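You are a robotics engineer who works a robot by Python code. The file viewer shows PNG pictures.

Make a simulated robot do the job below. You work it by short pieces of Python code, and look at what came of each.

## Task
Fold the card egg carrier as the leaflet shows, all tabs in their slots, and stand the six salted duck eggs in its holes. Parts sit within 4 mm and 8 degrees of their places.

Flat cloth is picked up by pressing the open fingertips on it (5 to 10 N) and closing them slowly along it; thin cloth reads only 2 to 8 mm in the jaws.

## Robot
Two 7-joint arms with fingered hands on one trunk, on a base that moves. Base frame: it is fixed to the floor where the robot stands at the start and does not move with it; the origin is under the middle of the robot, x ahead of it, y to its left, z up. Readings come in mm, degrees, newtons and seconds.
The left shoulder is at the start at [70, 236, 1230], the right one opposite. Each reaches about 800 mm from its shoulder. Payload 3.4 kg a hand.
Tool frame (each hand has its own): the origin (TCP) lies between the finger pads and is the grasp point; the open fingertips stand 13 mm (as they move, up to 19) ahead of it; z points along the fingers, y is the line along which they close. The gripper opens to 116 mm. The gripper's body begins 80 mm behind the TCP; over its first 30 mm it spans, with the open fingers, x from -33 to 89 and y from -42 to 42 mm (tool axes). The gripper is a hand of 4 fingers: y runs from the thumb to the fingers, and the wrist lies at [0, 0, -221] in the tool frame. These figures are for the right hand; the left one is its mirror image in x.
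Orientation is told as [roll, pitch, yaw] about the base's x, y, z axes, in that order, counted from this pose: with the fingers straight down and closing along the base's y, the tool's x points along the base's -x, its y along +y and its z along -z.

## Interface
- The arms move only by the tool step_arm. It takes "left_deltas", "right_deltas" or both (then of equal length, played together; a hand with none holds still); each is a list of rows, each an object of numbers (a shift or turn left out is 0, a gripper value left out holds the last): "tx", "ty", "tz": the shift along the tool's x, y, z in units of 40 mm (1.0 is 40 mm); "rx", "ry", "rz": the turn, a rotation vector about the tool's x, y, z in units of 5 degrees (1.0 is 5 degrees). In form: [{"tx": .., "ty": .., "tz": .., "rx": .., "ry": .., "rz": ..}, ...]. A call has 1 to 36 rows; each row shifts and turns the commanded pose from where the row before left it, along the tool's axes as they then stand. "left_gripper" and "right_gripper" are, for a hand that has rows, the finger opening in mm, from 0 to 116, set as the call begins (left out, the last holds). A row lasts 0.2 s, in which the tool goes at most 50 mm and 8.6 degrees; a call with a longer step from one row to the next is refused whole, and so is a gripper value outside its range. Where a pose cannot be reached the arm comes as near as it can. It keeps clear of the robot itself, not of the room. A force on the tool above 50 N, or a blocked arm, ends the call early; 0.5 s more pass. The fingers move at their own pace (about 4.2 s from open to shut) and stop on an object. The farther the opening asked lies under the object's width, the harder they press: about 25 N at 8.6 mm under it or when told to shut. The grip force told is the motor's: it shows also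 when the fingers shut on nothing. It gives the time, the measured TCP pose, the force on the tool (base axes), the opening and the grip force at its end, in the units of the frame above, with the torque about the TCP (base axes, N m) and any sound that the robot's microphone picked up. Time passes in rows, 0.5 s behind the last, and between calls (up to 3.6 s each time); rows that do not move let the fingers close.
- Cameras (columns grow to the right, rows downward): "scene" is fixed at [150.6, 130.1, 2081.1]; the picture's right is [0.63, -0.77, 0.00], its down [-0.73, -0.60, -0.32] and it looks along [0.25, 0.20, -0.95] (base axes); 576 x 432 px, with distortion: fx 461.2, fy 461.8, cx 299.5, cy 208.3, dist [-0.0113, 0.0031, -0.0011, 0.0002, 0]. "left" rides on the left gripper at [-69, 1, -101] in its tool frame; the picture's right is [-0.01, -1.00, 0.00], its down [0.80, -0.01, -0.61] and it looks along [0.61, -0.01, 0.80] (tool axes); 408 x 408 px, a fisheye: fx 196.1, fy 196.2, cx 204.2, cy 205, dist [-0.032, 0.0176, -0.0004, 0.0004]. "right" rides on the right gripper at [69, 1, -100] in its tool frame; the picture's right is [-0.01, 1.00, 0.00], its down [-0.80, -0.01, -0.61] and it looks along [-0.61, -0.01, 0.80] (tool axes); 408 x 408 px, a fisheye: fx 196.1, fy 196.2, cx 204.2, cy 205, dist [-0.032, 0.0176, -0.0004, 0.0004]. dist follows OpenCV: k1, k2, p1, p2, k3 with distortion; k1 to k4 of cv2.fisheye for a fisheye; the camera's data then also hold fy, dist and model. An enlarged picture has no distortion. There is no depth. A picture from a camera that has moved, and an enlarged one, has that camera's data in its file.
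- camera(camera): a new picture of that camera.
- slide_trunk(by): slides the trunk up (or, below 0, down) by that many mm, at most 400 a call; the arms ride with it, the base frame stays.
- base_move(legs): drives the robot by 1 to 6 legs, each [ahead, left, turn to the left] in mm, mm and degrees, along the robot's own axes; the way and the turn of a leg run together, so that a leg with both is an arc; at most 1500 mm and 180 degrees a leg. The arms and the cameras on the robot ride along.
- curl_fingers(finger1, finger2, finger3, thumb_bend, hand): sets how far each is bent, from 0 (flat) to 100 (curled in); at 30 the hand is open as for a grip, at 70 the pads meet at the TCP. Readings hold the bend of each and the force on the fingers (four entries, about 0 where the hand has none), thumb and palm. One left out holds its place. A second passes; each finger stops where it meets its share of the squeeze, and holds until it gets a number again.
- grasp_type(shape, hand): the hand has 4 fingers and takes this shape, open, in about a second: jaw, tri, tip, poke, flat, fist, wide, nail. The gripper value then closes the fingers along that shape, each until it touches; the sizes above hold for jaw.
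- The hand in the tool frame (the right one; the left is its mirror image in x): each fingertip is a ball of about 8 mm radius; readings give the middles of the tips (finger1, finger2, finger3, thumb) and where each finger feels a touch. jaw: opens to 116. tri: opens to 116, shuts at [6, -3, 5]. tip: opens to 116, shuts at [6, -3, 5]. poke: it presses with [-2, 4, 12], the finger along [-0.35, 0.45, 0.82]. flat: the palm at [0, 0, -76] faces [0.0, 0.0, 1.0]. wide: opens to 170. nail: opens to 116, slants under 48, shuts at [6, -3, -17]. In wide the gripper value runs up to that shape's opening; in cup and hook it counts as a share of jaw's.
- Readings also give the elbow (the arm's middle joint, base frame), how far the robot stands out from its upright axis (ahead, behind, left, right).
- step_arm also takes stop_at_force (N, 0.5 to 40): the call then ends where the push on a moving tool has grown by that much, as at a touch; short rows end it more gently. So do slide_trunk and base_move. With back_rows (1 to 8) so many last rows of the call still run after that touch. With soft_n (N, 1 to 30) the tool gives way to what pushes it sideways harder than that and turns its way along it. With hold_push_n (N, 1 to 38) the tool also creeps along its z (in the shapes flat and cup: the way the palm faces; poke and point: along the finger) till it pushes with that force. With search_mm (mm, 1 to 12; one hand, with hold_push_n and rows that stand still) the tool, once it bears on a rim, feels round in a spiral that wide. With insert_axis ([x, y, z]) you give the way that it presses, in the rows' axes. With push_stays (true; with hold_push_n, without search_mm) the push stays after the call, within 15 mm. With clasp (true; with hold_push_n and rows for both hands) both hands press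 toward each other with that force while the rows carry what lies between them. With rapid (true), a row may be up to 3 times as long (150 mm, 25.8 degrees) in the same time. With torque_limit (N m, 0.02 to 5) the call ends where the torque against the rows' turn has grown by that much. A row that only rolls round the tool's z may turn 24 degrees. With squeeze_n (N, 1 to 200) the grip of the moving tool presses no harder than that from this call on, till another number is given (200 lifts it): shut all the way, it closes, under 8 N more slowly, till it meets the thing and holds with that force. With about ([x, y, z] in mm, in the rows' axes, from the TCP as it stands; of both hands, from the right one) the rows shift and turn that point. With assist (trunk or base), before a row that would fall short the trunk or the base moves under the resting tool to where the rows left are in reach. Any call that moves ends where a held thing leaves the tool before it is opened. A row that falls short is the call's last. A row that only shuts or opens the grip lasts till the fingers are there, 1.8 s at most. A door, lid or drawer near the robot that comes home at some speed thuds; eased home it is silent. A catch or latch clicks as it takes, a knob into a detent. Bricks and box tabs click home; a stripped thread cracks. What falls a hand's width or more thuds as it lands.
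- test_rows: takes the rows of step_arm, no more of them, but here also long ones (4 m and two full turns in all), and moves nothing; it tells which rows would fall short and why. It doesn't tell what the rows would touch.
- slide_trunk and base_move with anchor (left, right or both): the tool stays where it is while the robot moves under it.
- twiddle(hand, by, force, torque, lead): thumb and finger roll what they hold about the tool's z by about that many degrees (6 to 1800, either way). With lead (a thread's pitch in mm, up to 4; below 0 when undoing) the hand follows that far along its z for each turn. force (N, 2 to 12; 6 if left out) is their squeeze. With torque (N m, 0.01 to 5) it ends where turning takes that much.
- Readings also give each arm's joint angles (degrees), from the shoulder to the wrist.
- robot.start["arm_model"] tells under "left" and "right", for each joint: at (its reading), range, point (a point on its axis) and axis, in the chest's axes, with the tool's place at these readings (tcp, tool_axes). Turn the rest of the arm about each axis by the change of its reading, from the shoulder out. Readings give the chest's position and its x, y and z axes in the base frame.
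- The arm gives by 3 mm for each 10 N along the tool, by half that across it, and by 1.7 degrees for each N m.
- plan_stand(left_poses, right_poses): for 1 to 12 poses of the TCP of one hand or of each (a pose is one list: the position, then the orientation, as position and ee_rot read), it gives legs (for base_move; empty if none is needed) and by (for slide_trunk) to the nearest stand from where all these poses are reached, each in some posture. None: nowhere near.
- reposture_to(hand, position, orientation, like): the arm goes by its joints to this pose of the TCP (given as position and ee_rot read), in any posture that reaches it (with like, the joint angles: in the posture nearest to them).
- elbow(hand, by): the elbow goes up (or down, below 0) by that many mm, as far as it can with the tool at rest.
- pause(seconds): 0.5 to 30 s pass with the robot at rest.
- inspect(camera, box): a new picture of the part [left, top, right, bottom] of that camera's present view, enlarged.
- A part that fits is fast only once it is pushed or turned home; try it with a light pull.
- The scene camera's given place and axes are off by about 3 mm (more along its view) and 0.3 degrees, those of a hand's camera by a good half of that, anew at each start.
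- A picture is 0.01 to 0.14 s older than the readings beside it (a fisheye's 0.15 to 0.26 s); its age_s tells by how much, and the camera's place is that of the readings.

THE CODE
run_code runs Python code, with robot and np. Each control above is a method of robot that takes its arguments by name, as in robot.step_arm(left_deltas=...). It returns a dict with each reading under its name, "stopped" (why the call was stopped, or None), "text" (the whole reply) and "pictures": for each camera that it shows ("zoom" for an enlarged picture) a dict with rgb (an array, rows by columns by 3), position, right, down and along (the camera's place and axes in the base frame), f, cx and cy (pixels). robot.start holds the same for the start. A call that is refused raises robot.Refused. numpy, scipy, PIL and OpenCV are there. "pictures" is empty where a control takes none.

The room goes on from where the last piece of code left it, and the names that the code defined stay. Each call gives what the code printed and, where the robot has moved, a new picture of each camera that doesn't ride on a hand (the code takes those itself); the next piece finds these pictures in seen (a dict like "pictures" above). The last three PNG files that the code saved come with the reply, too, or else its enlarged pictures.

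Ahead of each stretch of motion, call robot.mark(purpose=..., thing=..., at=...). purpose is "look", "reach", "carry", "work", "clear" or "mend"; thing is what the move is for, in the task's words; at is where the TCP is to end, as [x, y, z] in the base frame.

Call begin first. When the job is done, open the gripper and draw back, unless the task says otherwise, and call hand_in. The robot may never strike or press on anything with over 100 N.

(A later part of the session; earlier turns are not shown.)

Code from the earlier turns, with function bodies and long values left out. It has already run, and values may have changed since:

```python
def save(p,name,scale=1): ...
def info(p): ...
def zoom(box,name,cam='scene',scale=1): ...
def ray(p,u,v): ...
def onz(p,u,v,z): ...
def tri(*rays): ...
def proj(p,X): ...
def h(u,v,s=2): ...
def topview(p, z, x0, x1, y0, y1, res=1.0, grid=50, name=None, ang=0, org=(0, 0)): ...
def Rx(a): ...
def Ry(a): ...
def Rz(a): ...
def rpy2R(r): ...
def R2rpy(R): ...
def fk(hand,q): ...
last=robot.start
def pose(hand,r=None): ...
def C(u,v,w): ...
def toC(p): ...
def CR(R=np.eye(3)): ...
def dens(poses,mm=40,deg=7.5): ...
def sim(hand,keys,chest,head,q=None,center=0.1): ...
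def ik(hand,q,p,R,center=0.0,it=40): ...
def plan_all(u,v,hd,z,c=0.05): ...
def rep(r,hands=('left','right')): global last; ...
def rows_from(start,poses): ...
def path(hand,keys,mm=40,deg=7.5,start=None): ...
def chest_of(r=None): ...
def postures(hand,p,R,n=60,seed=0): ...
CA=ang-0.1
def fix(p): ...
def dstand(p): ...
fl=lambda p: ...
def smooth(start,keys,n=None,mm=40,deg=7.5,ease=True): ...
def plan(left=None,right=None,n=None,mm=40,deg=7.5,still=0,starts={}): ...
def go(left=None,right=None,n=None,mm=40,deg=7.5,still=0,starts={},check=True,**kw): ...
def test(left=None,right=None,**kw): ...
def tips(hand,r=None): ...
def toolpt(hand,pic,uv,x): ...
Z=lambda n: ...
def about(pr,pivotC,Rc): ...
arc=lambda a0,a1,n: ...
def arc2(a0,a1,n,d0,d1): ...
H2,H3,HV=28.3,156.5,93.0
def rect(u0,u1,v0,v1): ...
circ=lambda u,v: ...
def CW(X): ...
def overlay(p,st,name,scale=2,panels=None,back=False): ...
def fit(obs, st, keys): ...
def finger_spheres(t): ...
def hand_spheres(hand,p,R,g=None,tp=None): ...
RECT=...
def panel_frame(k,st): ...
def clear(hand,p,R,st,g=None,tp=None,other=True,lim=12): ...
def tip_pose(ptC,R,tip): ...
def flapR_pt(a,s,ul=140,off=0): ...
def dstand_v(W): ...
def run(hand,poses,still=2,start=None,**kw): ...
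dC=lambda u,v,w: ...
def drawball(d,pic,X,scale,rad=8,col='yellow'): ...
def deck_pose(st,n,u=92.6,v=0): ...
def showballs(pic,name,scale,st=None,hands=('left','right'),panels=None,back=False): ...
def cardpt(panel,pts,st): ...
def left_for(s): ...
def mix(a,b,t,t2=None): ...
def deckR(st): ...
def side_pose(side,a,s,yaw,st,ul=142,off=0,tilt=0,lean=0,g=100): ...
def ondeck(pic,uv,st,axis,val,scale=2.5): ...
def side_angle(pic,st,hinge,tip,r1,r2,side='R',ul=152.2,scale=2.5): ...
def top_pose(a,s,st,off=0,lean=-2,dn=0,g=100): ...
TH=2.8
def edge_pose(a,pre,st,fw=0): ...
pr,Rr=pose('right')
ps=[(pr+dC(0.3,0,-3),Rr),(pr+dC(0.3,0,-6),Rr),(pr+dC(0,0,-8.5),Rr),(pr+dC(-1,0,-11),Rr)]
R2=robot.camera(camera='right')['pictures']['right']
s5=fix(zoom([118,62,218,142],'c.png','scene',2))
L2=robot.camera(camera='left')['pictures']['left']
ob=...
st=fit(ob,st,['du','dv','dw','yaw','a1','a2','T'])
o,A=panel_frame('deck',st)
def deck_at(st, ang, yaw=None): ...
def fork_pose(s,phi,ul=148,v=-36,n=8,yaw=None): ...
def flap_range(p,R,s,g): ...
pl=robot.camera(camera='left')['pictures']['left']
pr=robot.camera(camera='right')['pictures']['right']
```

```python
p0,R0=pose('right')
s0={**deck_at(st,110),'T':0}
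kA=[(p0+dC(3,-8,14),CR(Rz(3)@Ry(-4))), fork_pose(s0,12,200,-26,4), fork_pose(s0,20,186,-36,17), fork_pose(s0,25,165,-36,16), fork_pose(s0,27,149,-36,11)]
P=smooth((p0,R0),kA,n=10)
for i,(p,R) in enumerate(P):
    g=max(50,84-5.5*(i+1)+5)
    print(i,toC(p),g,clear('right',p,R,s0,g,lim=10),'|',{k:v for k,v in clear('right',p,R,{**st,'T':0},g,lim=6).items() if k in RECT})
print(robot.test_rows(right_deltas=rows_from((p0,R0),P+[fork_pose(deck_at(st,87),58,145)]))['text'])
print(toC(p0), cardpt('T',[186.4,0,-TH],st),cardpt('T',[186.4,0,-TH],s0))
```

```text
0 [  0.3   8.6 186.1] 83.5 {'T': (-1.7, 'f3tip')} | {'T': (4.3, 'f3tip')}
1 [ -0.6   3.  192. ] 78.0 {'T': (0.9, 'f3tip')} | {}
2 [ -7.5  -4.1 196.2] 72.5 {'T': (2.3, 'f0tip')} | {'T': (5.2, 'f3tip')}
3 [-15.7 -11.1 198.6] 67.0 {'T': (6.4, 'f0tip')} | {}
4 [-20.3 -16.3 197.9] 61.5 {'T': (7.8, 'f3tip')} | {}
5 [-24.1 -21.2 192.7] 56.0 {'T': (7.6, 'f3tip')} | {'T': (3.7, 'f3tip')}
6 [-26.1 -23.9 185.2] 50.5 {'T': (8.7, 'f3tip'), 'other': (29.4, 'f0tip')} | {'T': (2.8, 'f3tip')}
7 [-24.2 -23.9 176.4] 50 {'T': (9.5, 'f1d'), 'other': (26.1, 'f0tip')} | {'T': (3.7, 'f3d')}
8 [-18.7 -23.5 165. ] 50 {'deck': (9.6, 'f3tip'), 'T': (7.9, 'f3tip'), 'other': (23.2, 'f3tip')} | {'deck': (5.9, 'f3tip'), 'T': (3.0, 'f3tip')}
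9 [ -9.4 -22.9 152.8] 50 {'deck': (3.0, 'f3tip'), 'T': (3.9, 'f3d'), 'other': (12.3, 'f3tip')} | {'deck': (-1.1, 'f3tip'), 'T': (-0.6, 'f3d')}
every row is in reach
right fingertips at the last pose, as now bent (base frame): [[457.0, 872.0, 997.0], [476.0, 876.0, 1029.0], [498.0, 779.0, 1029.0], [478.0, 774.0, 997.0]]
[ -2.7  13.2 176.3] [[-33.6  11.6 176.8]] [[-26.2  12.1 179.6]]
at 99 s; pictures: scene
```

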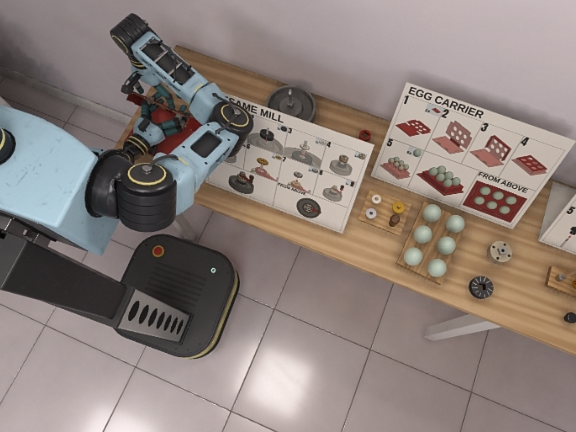

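```python
kA=[(p0+dC(5,-6,17),CR(Rz(3)@Ry(-3))), fork_pose(s0,12,202,-26,4), fork_pose(s0,21,184,-36,17)]
P=smooth((p0,R0),kA,n=7)
robot.mark(purpose='reach',thing='front flap of the egg carrier',at=fl(fork_pose(s0,27,149,-36,11)[0]))
r=run('right',P,still=0,right_gripper=50,squeeze_n=25)
cmdR=P[-1]
pl=r['pictures'].get('left'); pr=r['pictures'].get('right'); print(r['pictures'].keys())
pl=robot.camera(camera='left')['pictures']['left']; pr=robot.camera(camera='right')['pictures']['right']
zs=fix(zoom([118,62,218,142],'zs.png'))
showballs(pl,'pl.png',2.5,s0); showballs(pr,'pr.png',2.5,s0); showballs(zs,'zs.png',2,s0)
```

```text
t 100.7 stopped: None
left C [12.7 13.4 90.5] base [467.4 857.2 942.5] rpyC [ -4.1  84.8 176.4] F_C [-0.4 -0.   0.2] M [-0.02, 0.05, 0.04] grip 71.8 20.0 ff [21.8, 23.1, 22.0, 0.0, 24.1, 0.1] q [13.0, 20.5, -78.4, 86.6, -77.5, -61.0, 19.7]
right C [-23.8 -22.2 182.3] base [ 436.5  816.7 1034.3] rpyC [ -0.2 -21.    4.2] F_C [-0.5 -0.4  0.3] M [0.0, -0.03, 0.0] grip 49.1 0.1 ff [0.1, 0.0, 0.0, 0.0, 0.0, 0.0] q [53.4, 22.5, -78.5, 116.9, 36.4, -102.5, 1.2]
  * left_touch [[-15.8, 42.6, 0.4], [14.9, 42.7, -13.3], [14.1, -41.6, -18.0], [-15.9, -42.8, -5.9]]
  * right joints allow a turn about the tool's z of [210.0, -200.0]
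dict_keys([])
at 101 s; pictures: scene, pl.png, pr.png, zs.png
```

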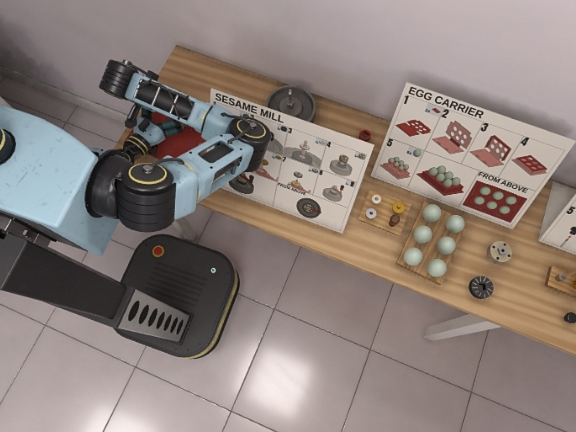

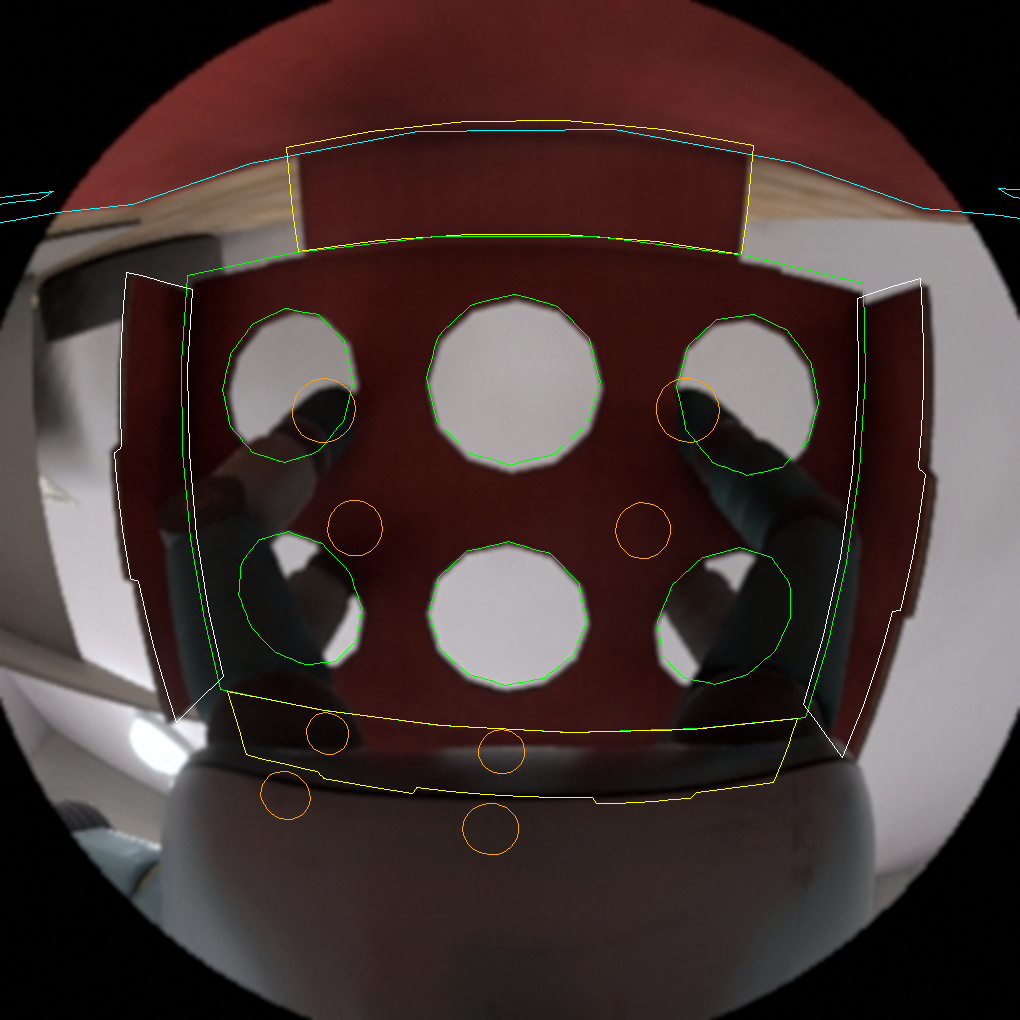

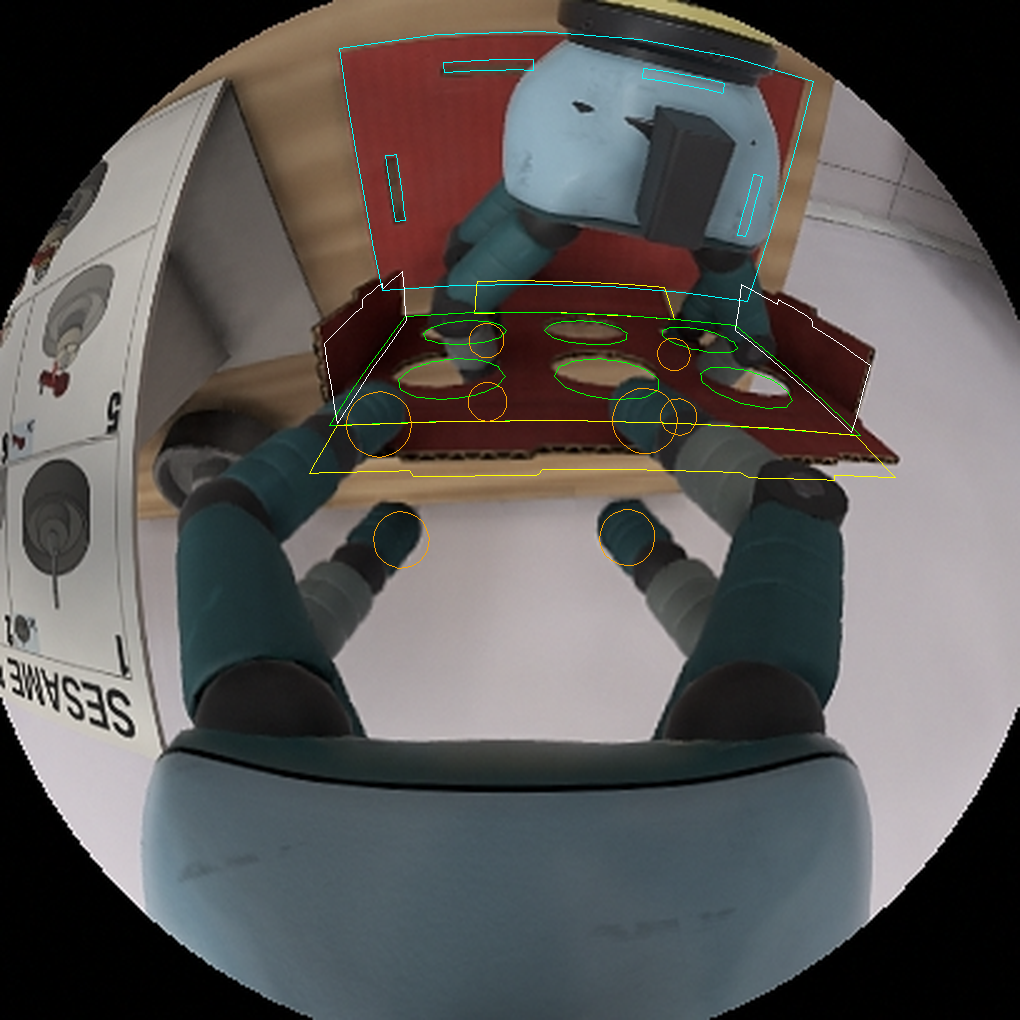

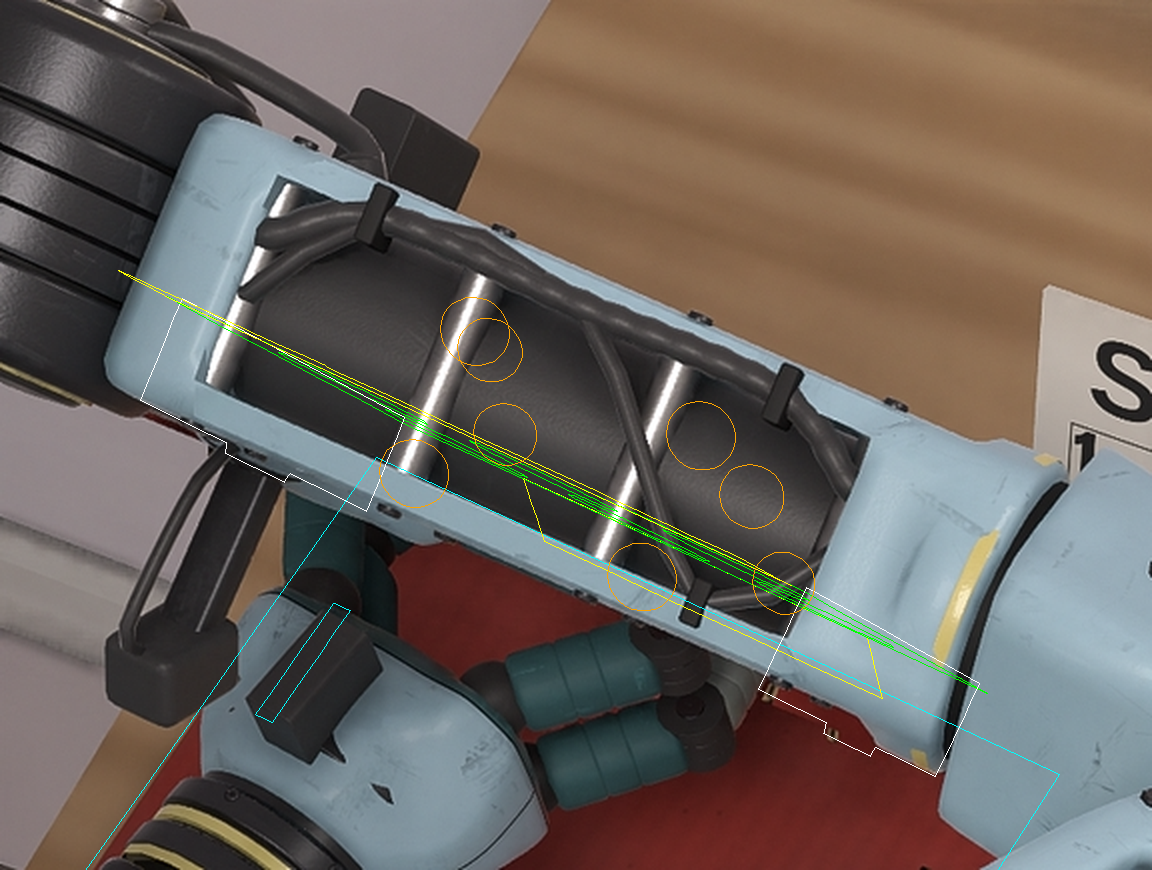

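```python
H=lambda u,v:h(u,v,2.5)
obs=[(pl,H(429,385),'deck',(63.9,-19.5,-1.4)),(pl,H(602,385),'deck',(63.9,19.5,-1.4)),(pl,H(510,616),'deck',(121.3,0,-1.4)),(pl,H(303,256),'wall',(28.3,-55,0)),(pl,H(741,258),'wall',(28.3,55,0)),
(pl,H(190,283),'deck',(29,-93,0)),(pl,H(862,290),'deck',(29,93,0)),(pr,H(897,458),'T',(183.7,90,0)),(pr,H(341,50),'base',(-145.3,-111,0)),(pr,H(806,82),'base',(-145.3,111,0)),(pr,H(604,372),'deck',(121.3,0,-1.4)),(pr,H(587,332),'deck',(63.9,0,-1.4))]
st=fit(obs,s0,['du','dv','dw','yaw','a1','a2','T','roll'])
print(st['a1']+st['a2'])
def depths(st):
    o,A=panel_frame('deck',st); return (CW(tips('left'))-o)@A
print(depths(st))
kB=[fork_pose(st,26,166,-36,15), fork_pose(st,28,150,-36,10.5), fork_pose(deck_at(st,106),29,149,-36,8), fork_pose(deck_at(st,99),30,149,-36,8)]
for k,s in zip(kB,[st,st,deck_at(st,106),deck_at(st,99)]): print(toC(k[0]),clear('right',*k,s,50,lim=10))
```

```text
{'du': 23.9, 'dv': 15.2, 'dw': 4.5, 'yaw': 4.2, 'a1': 83.7, 'a2': 28.6, 'T': 2.3, 'roll': -0.2} res mm [-0.4 -1.1 -0.9 -0.5 -0.8  1.4 -1.  -0.4 -0.1 -0.5 -0.2 -1.5  0.  -1.9  2.1  0.6 -2.   1.2  3.2  0.1  1.5  0.7 -0.3  0.8]
112.27678080569805
[[ 70.3 -46.7  -3.2]
 [103.5 -45.4 -20.1]
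 [102.7  37.1 -26.7]
 [ 68.5  43.   -8.5]]
[-22.7 -23.8 165.4] {'deck': (9.7, 'f3tip'), 'T': (6.6, 'f0tip'), 'other': (22.0, 'f0d')}
[-13.  -23.1 152.8] {'deck': (2.5, 'f0tip'), 'T': (3.1, 'f0d'), 'other': (11.8, 'f3tip')}
[ -3.3 -22.4 156.6] {'deck': (-0.0, 'f0tip'), 'T': (1.5, 'f0d'), 'other': (17.2, 'f3tip')}
[  4.9 -21.8 159.9] {'deck': (-0.0, 'f0tip'), 'T': (2.1, 'f0d'), 'other': (22.2, 'f3tip')}
at 101 s; pictures: none, as the robot has not moved
```

```python
P=smooth(cmdR,kB[:2],n=3)+smooth(kB[1],kB[2:],n=6)
robot.mark(purpose='work',thing='front flap of the egg carrier',at=fl(P[-1][0]))
r=run('right',P,still=0,start=cmdR,stop_at_force=25)
cmdR=P[-1] if not r['stopped'] else pose('right')
def look(s,scale=2.5):
    global pl,pr
    pl=robot.camera(camera='left')['pictures']['left']; pr=robot.camera(camera='right')['pictures']['right']
    showballs(pl,'pl.png',scale,s); showballs(pr,'pr.png',scale,s)
s1=deck_at(st,99); look(s1)
```

```text
t 103.9 stopped: None
left C [17.  15.1 93.1] base [471.4 859.5 945.1] rpyC [ -2.2  84.  178.5] F_C [9.7 1.  5.5] M [-0.14, 0.59, 0.03] grip 72.3 22.1 ff [29.1, 34.0, 33.8, 0.0, 31.7, 0.0] q [13.2, 20.5, -77.8, 87.2, -76.1, -60.3, 18.6]
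right C [  2.8 -21.7 158.9] base [ 462.7  821.  1010.9] rpyC [ -0.4 -29.6   4.8] F_C [-8.6 -1.8 -4.7] M [-0.21, 0.1, 0.31] grip 49.3 0.0 ff [11.5, 0.0, 0.1, 0.0, 0.7, 0.0] q [53.0, 23.1, -84.2, 113.8, 25.5, -96.8, 1.7]
  * left_touch [[-15.2, 42.8, -2.2], [15.6, 43.7, -8.9], [15.0, -41.9, -15.6], [-15.6, -43.2, -8.2]]
  * right_touch [[13.9, 35.0, 11.0], None, None, [10.7, -33.0, 6.9]]
  * right joints allow a turn about the tool's z of [220.0, -220.0]
at 104 s; pictures: scene, pl.png, pr.png
```

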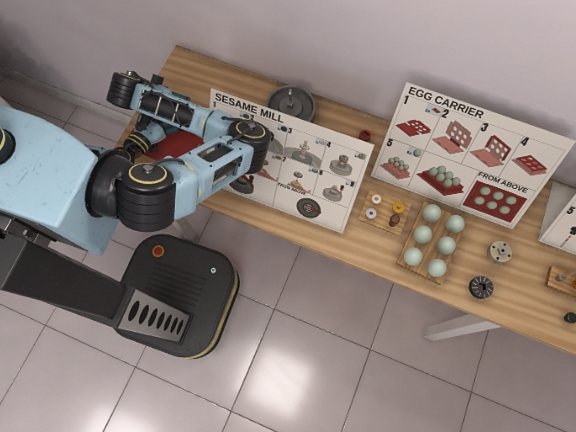

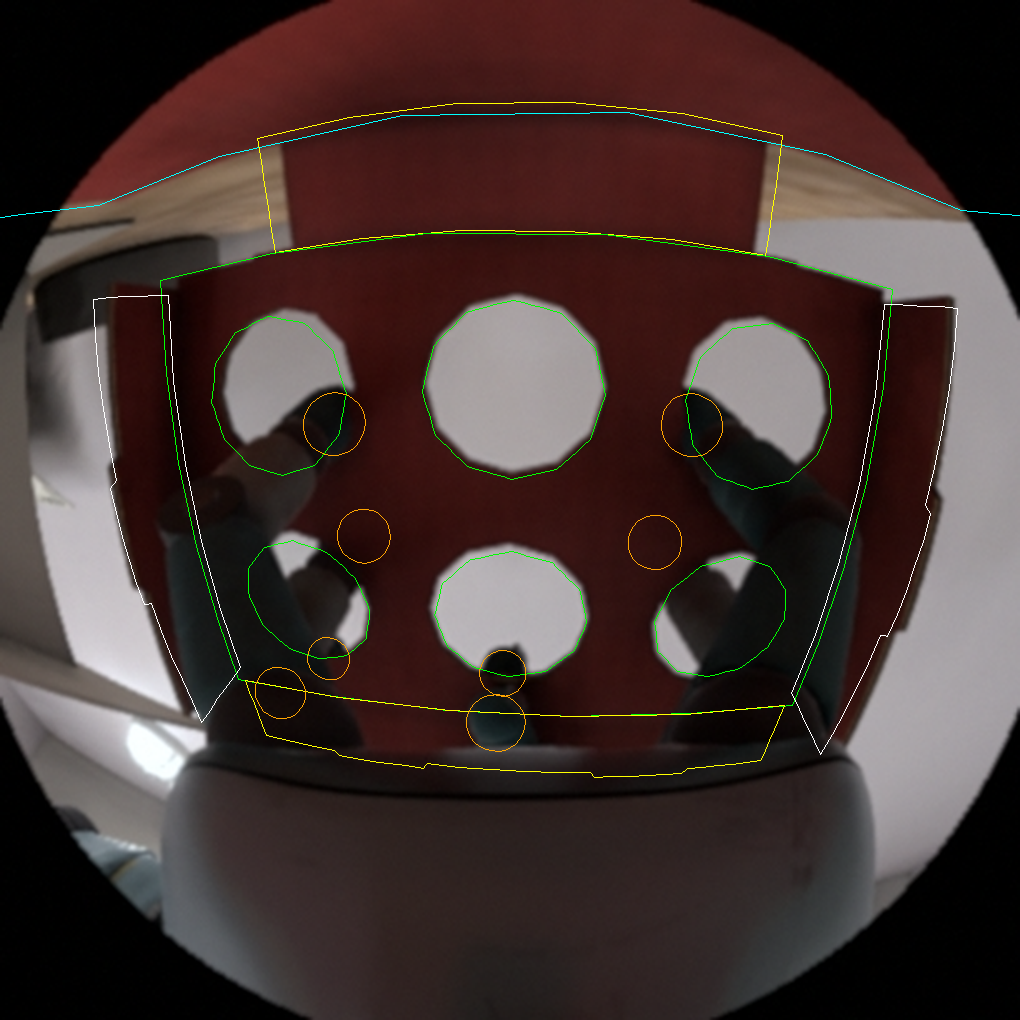

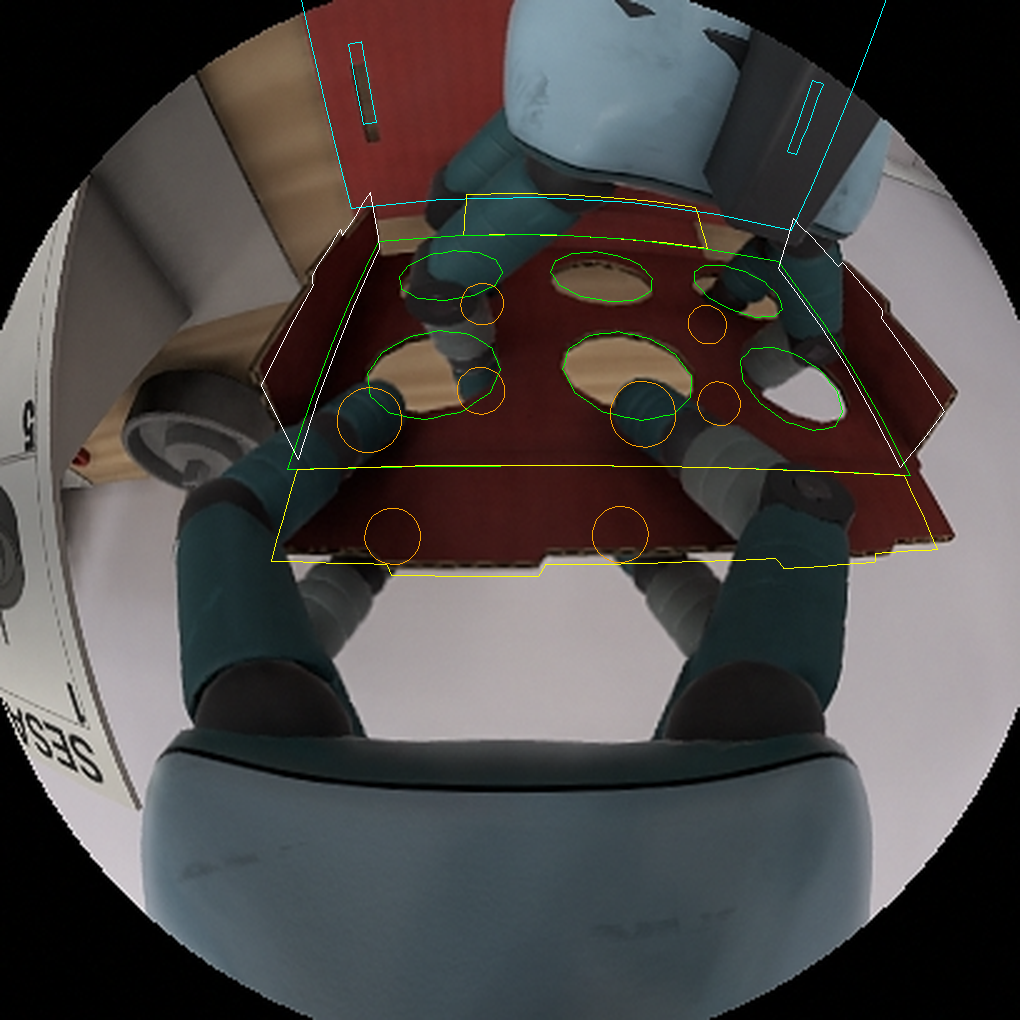

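```python
obs=[(pl,H(426,386),'deck',(63.9,-19.5,-2)),(pl,H(604,386),'deck',(63.9,19.5,-2)),(pl,H(510,611),'deck',(121.3,0,-1.4)),(pl,H(292,253),'wall',(28.3,-55,0)),(pl,H(758,257),'wall',(28.3,55,0)),
(pl,H(178,285),'deck',(29,-93,0)),(pl,H(881,296),'deck',(29,93,0)),(pr,H(951,538),'T',(183.7,90,0)),(pr,H(358,62),'base',(-84,-93.5,0)),(pr,H(373,141),'base',(-44.8,-93.5,0)),(pr,H(628,373),'deck',(121.3,0,-1.4)),(pr,H(602,282),'deck',(63.9,0,-1.4))]
st=fit(obs,s1,['du','dv','dw','yaw','a1','a2','T','roll'])
print(st['a1']+st['a2']); print(depths(st))
o,A=panel_frame('deck',st); print((CW(tips('right'))-o)@A)
showballs(pl,'pl.png',2.5,st); showballs(pr,'pr.png',2.5,st)
```

```text
{'du': 18.4, 'dv': 15.2, 'dw': 2.5, 'yaw': 4.7, 'a1': 82.6, 'a2': 20.1, 'T': 5.4, 'roll': -0.1} res mm [ 0.9  0.3 -0.3  1.3  0.1  1.5 -0.6  0.  -0.1  0.3 -0.3 -1.9  0.3 -1.6 -0.4 -0.3 -0.2  0.1  0.1 -0.1  0.1  0.3 -0.1  1.2]
102.67119954933
[[ 72.9 -45.6  -5.8]
 [108.2 -45.  -19.4]
 [107.7  40.5 -23.1]
 [ 71.4  44.1 -11.8]]
[[149.9  -2.7   8.8]
 [160.3  -3.8 -27.8]
 [161.2 -68.3 -27. ]
 [150.4 -68.8   8. ]]
at 104 s; pictures: pl.png, pr.png
```

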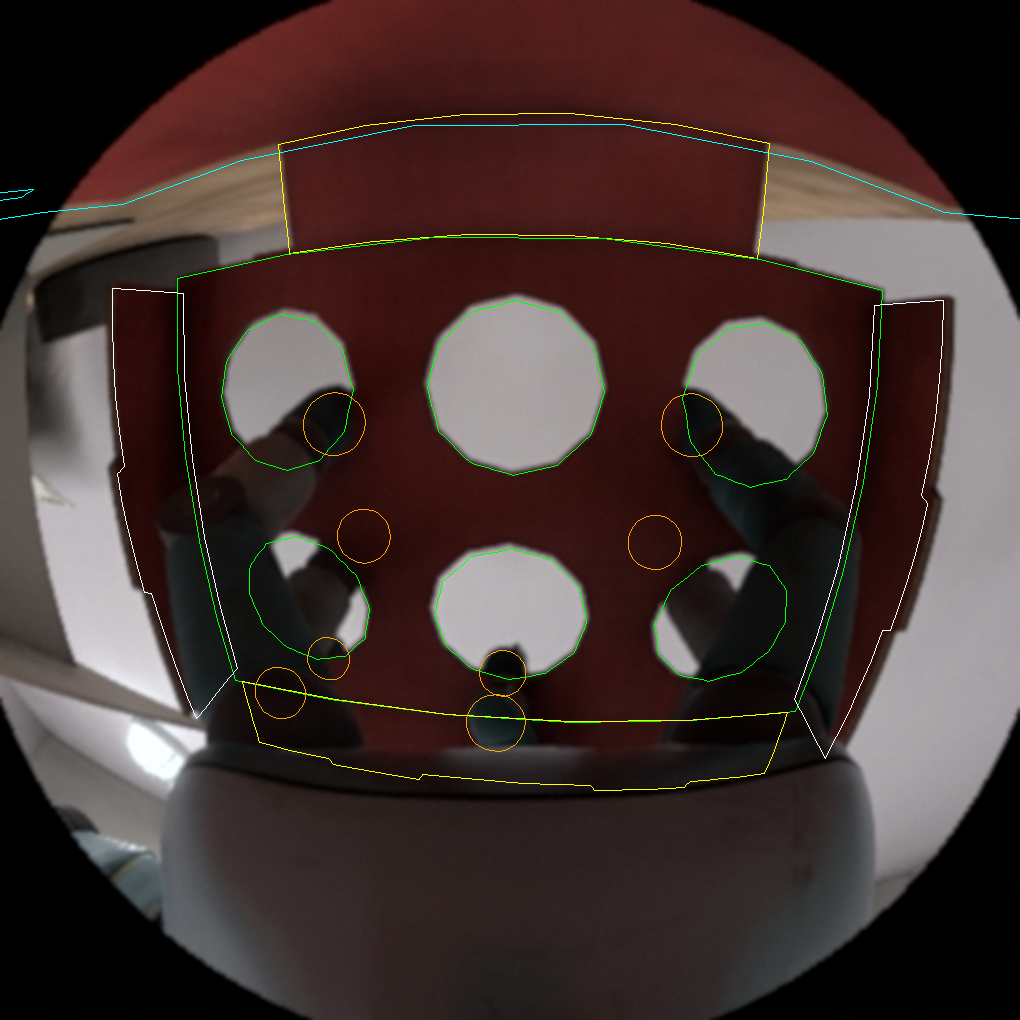

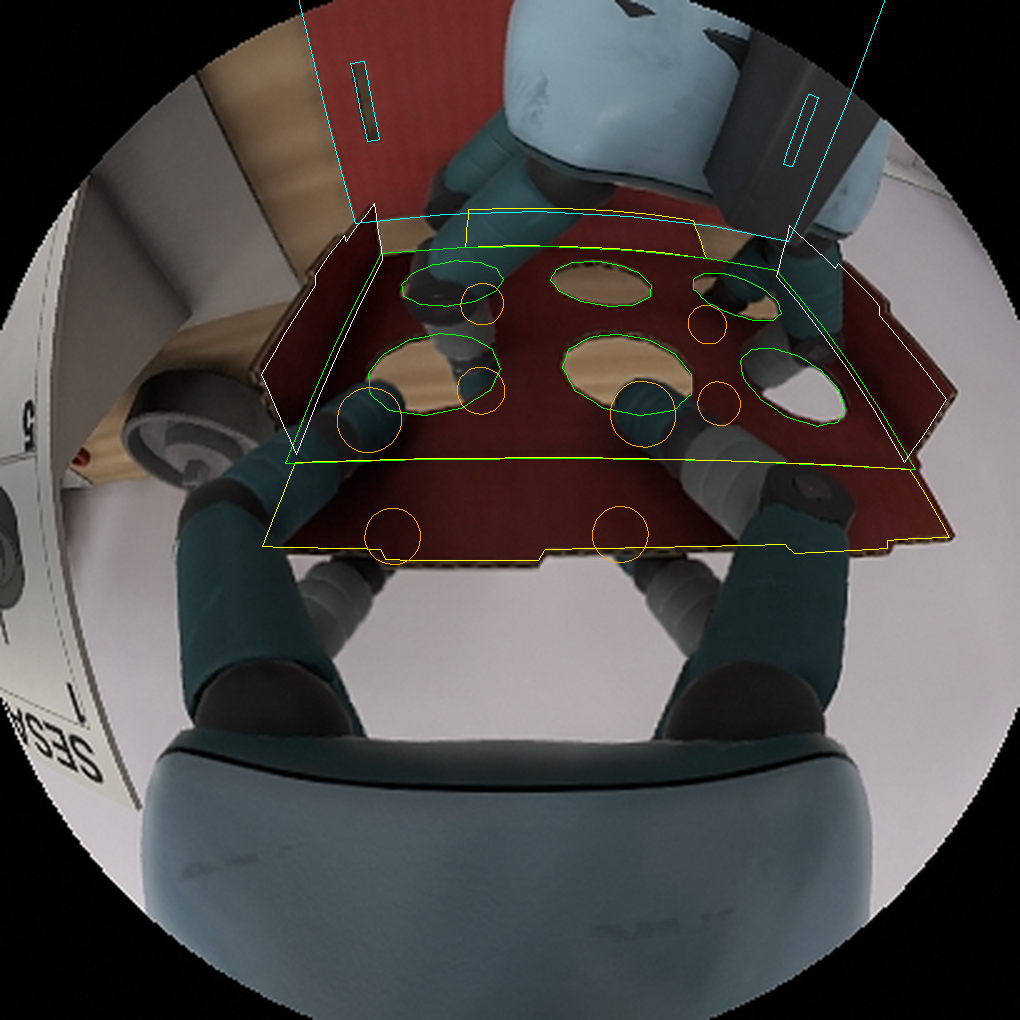

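```python
def deck_at(st,ang,yaw=None,piv=92,k=0.75):
    s=dict(st); P0=cardpt('deck',[piv,0,-1.4],st)[0]
    da=ang-(st['a1']+st['a2']); s['a1']+=da*k; s['a2']+=da*(1-k)
    if yaw is not None: s['yaw']=yaw
    d=P0-cardpt('deck',[piv,0,-1.4],s)[0]; s['du']+=d[0]; s['dv']+=d[1]; s['dw']+=d[2]; return s
s2={**deck_at(st,86),'T':0}
off=cmdR[0]-fork_pose(st,30,150.1,-35.8,8.4)[0]; print(Rz(-CA)@off)
ks=[(deck_at(st,94),32,149.8),(s2,36,149.3),(s2,46,147.8),(s2,56,146.3)]
kC=[]
for s,phi,ul in ks:
    p,R=fork_pose(s,phi,ul,-35.8,8.4); kC.append((p+off,R))
    print(toC(p),flap_range(p,R,s,50),{k:v for k,v in clear('right',p,R,s,50,lim=10).items() if k!='T'})
P=smooth(cmdR,kC,n=12)
print(robot.test_rows(right_deltas=rows_from(cmdR,P))['text'])
```

```text
[2.1 0.1 0.3]
[ 10.7 -21.2 162.6] (np.float64(-8.0), np.float64(31.0)) {'deck': (0.4, 'f0tip'), 'other': (22.4, 'f3tip')}
[ 17.7 -20.6 164.4] (np.float64(5.0), np.float64(44.0)) {'deck': (0.4, 'f3tip'), 'other': (24.8, 'f3tip')}
[ 14.8 -20.8 164.8] (np.float64(17.0), np.float64(56.0)) {'deck': (0.4, 'f3tip'), 'R': (8.3, 'f3d'), 'other': (23.5, 'f3tip')}
[ 11.6 -21.1 164.7] (np.float64(29.0), np.float64(68.0)) {'deck': (0.4, 'f3tip'), 'R': (5.9, 'f3d'), 'other': (14.1, 'cam')}
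every row is in reach
right fingertips at the last pose, as now bent (base frame): [[460.0, 855.0, 999.0], [481.0, 859.0, 1030.0], [496.0, 796.0, 1030.0], [476.0, 791.0, 999.0]]
at 104 s; pictures: scene
```

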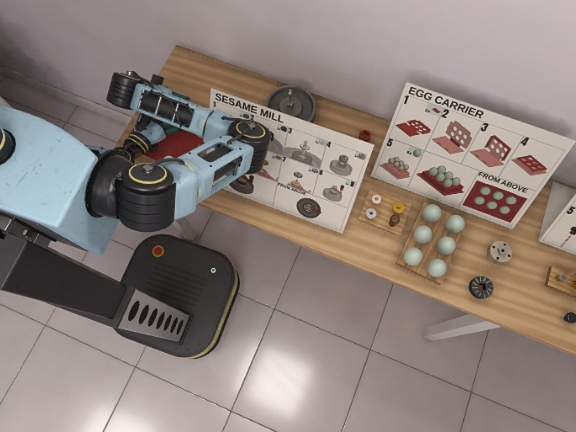

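```python
robot.mark(purpose='work',thing='front flap of the egg carrier',at=fl(P[-1][0]))
r=run('right',P,still=0,start=cmdR,stop_at_force=20)
cmdR=P[-1] if not r['stopped'] else pose('right')
s1={**s2,'T':29}; look(s1)
zs=fix(zoom([118,62,218,142],'zs.png')); showballs(zs,'zs.png',2,s1)
```

```text
t 107.0 stopped: None
left C [20.2 14.9 94.1] base [474.6 859.8 946.1] rpyC [ -4.  84. 177.] F_C [19.   1.5  7.8] M [-0.05, 0.73, 0.16] grip 73.8 24.6 ff [32.6, 38.6, 36.9, 0.1, 30.3, 0.1] q [13.4, 20.2, -77.4, 86.9, -75.6, -60.2, 18.0]
right C [  6.3 -20.5 163. ] base [ 466.   822.7 1015. ] rpyC [ -0.9 -54.2   6.8] F_C [-18.6  -1.5  -8.1] M [-0.42, 0.69, 0.45] grip 49.9 0.3 ff [28.9, 4.7, 3.2, 0.0, 6.3, 0.0] q [52.8, 21.8, -100.0, 115.7, -4.1, -99.5, 12.0]
  * left_touch [[-14.9, 43.6, -2.2], [15.3, 42.6, -5.8], [14.6, -41.6, -14.1], [-16.8, -42.9, -8.9]]
  * right_touch [[14.0, 36.6, 12.5], [-12.5, 42.7, -20.0], [-10.7, -42.7, -19.7], [13.9, -36.0, 13.4]]
  * right joints allow a turn about the tool's z of [210.0, -240.0]
at 107 s; pictures: scene, pl.png, pr.png, zs.png
```

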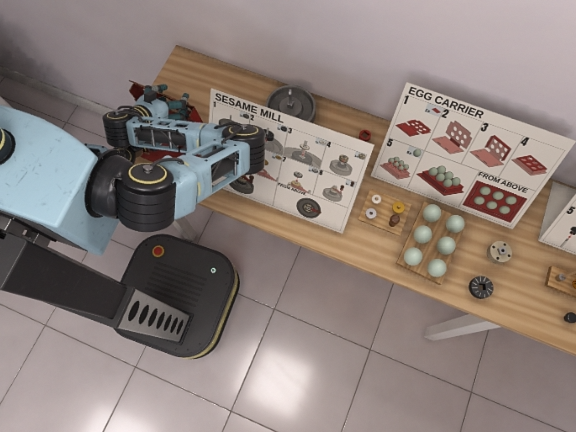

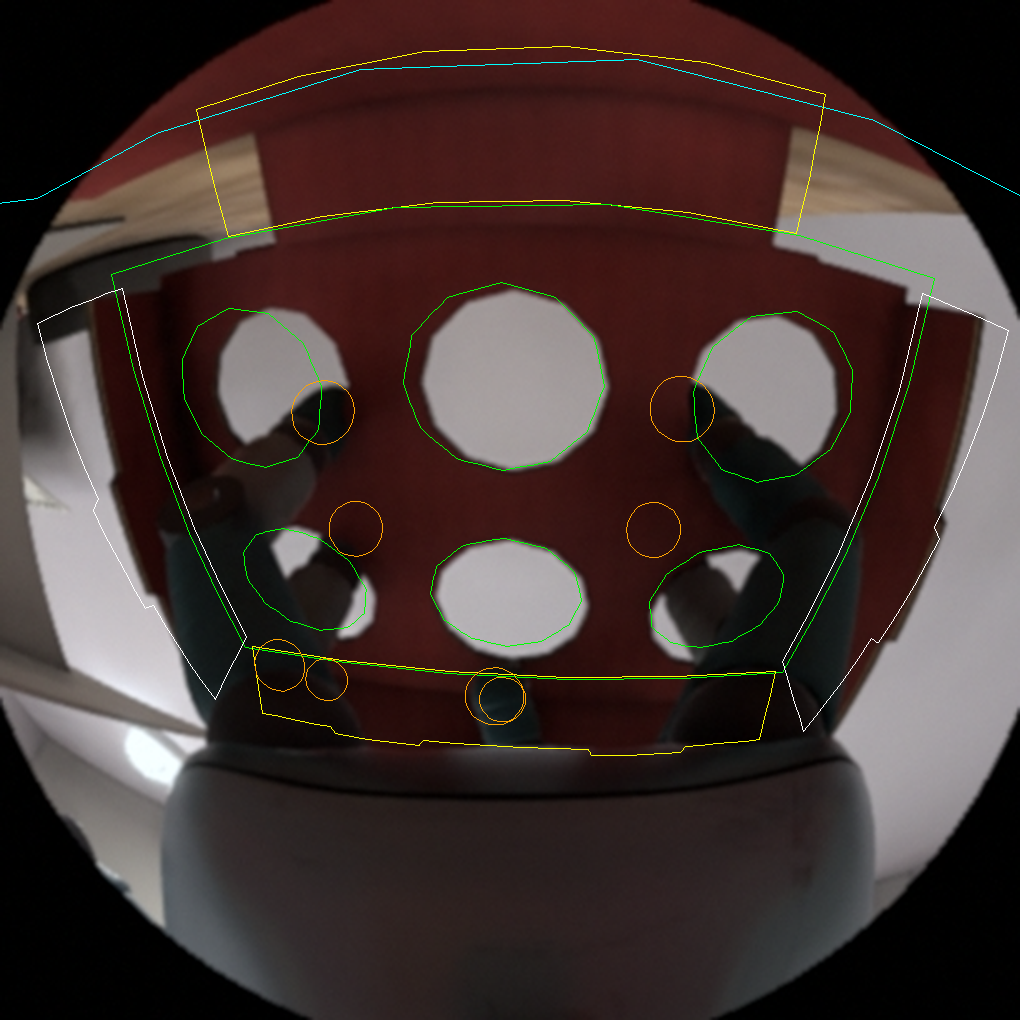

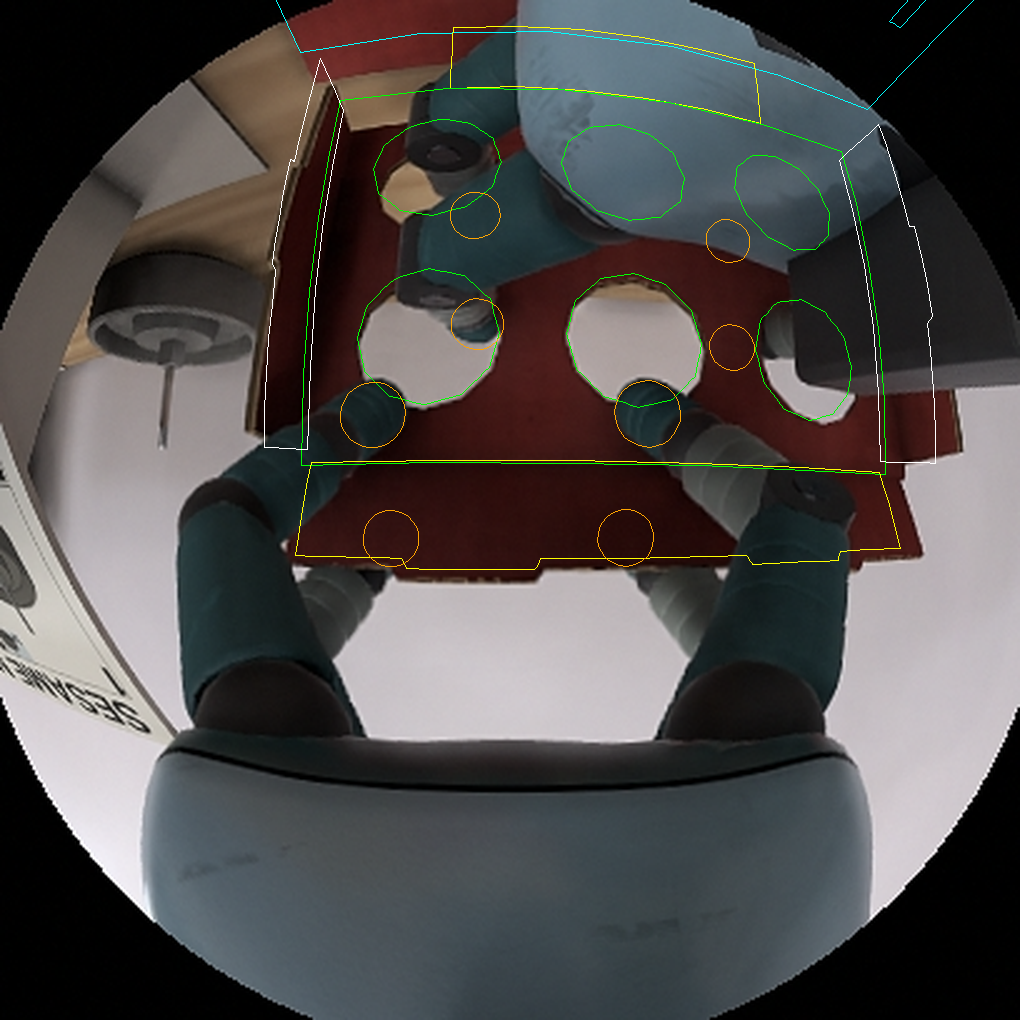

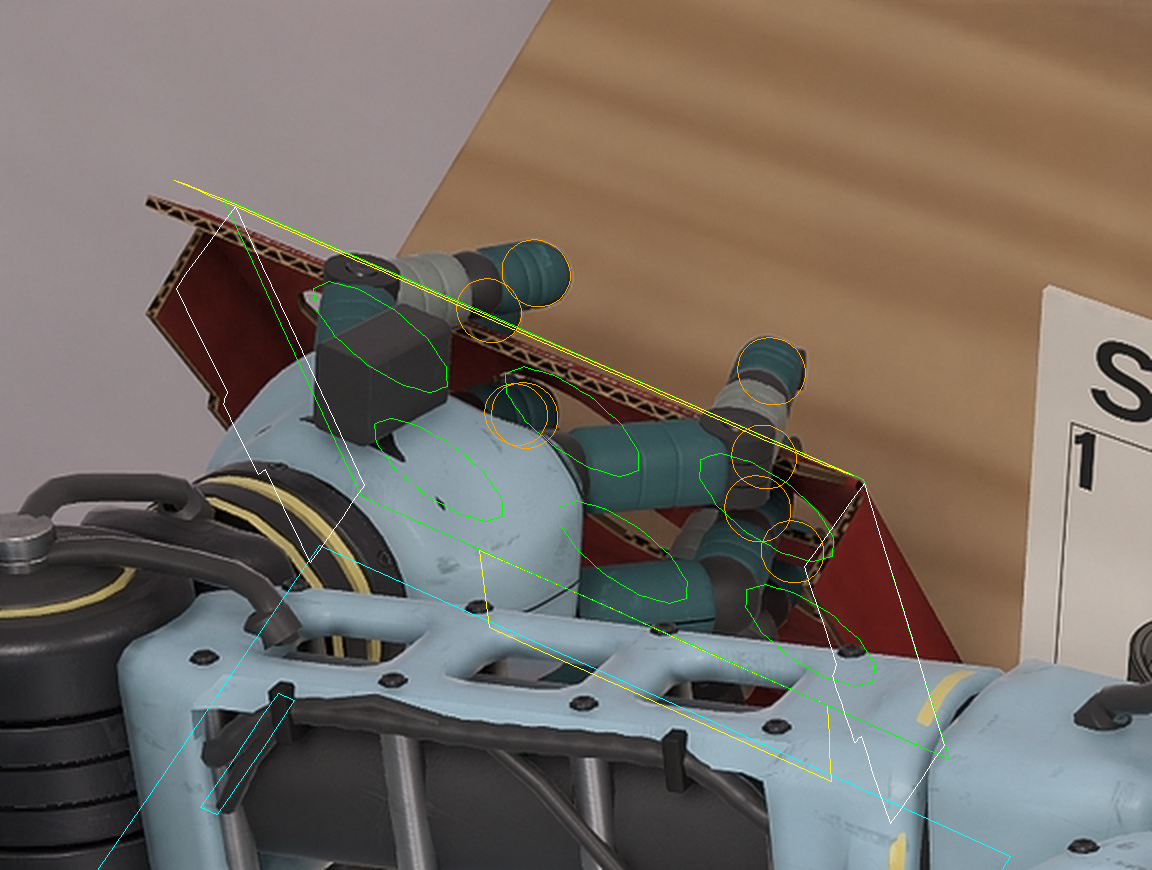

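```python
obs=[(pl,H(422,380),'deck',(63.9,-19.5,-2)),(pl,H(607,385),'deck',(63.9,19.5,-2)),(pl,H(511,599),'deck',(121.3,0,-1.4)),(pl,H(275,243),'wall',(28.3,-55,0)),(pl,H(773,244),'wall',(28.3,55,0)),
(pl,H(160,279),'deck',(29,-93,0)),(pl,H(908,287),'deck',(29,93,0)),(pr,H(922,556),'T',(183.7,90,0)),(pr,H(635,343),'deck',(121.3,0,-1.4)),(zs,h(148,201),'T',(183.7,90,-1.4)),(zs,h(152,315),'L',(152.2,120.7,-1.4)),(pr,H(536,580),'T',(186.4,-29,0)),(pl,H(520,90),'base',(0,0,0))]
st=fit(obs,s1,['du','dv','dw','yaw','a1','a2','T','roll'])
print(st['a1']+st['a2']); print(depths(st))
o,A=panel_frame('deck',st); print((CW(tips('right'))-o)@A)
p,R=pose('right'); print('touch R',(np.array(last['right_touch'])@R.T+p-o)@A); print(flap_range(p,R,st,50), clear('right',p,R,st,50))
p,R=pose('left'); print('touch L',(np.array(last['left_touch'])@R.T+p-o)@A); print(last['left_fingertips'])
```

```text
{'du': 12.9, 'dv': 16.3, 'dw': 3.9, 'yaw': 6.6, 'a1': 80.8, 'a2': 14.0, 'T': 23.9, 'roll': 0.0} res mm [ 0.6  0.1 -0.6  0.1 -0.2  1.  -0.5 -0.3  0.6  0.4  0.1 -2.2  0.1 -0.7  0.2  0.3  1.6  1.3  0.3  0.1  0.9 -0.1  0.7  0.1 -1.5  0.8]
94.84041364086168
[[ 72.1 -47.6  -6. ]
 [109.2 -46.3 -14.3]
 [108.9  39.5 -23.2]
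 [ 70.4  40.2 -13. ]]
[[144.1  -2.8  11.5]
 [173.4  -3.3 -13.5]
 [174.  -69.6 -12.4]
 [144.3 -68.9  11.3]]
touch R [[142.6   0.7   2. ]
 [183.8   7.3   9.4]
 [183.1 -78.1  11. ]
 [142.8 -71.9   1.9]]
(np.float64(29.0), np.float64(65.0)) {'deck': (3.0, 'f0tip'), 'R': (7.1, 'f3d'), 'T': (-2.0, 'f1d'), 'other': (14.4, 'f0p')}
touch L [[ 77.4 -45.1  -0.1]
 [107.7 -44.2  -2.3]
 [108.4  40.4  -2.3]
 [ 76.6  41.7  -1.7]]
[[-18.9, 45.5, 4.8], [19.0, 43.5, 5.8], [19.0, -42.8, 6.3], [-20.8, -42.5, 3.5]]
at 107 s; pictures: none, as the robot has not moved
```

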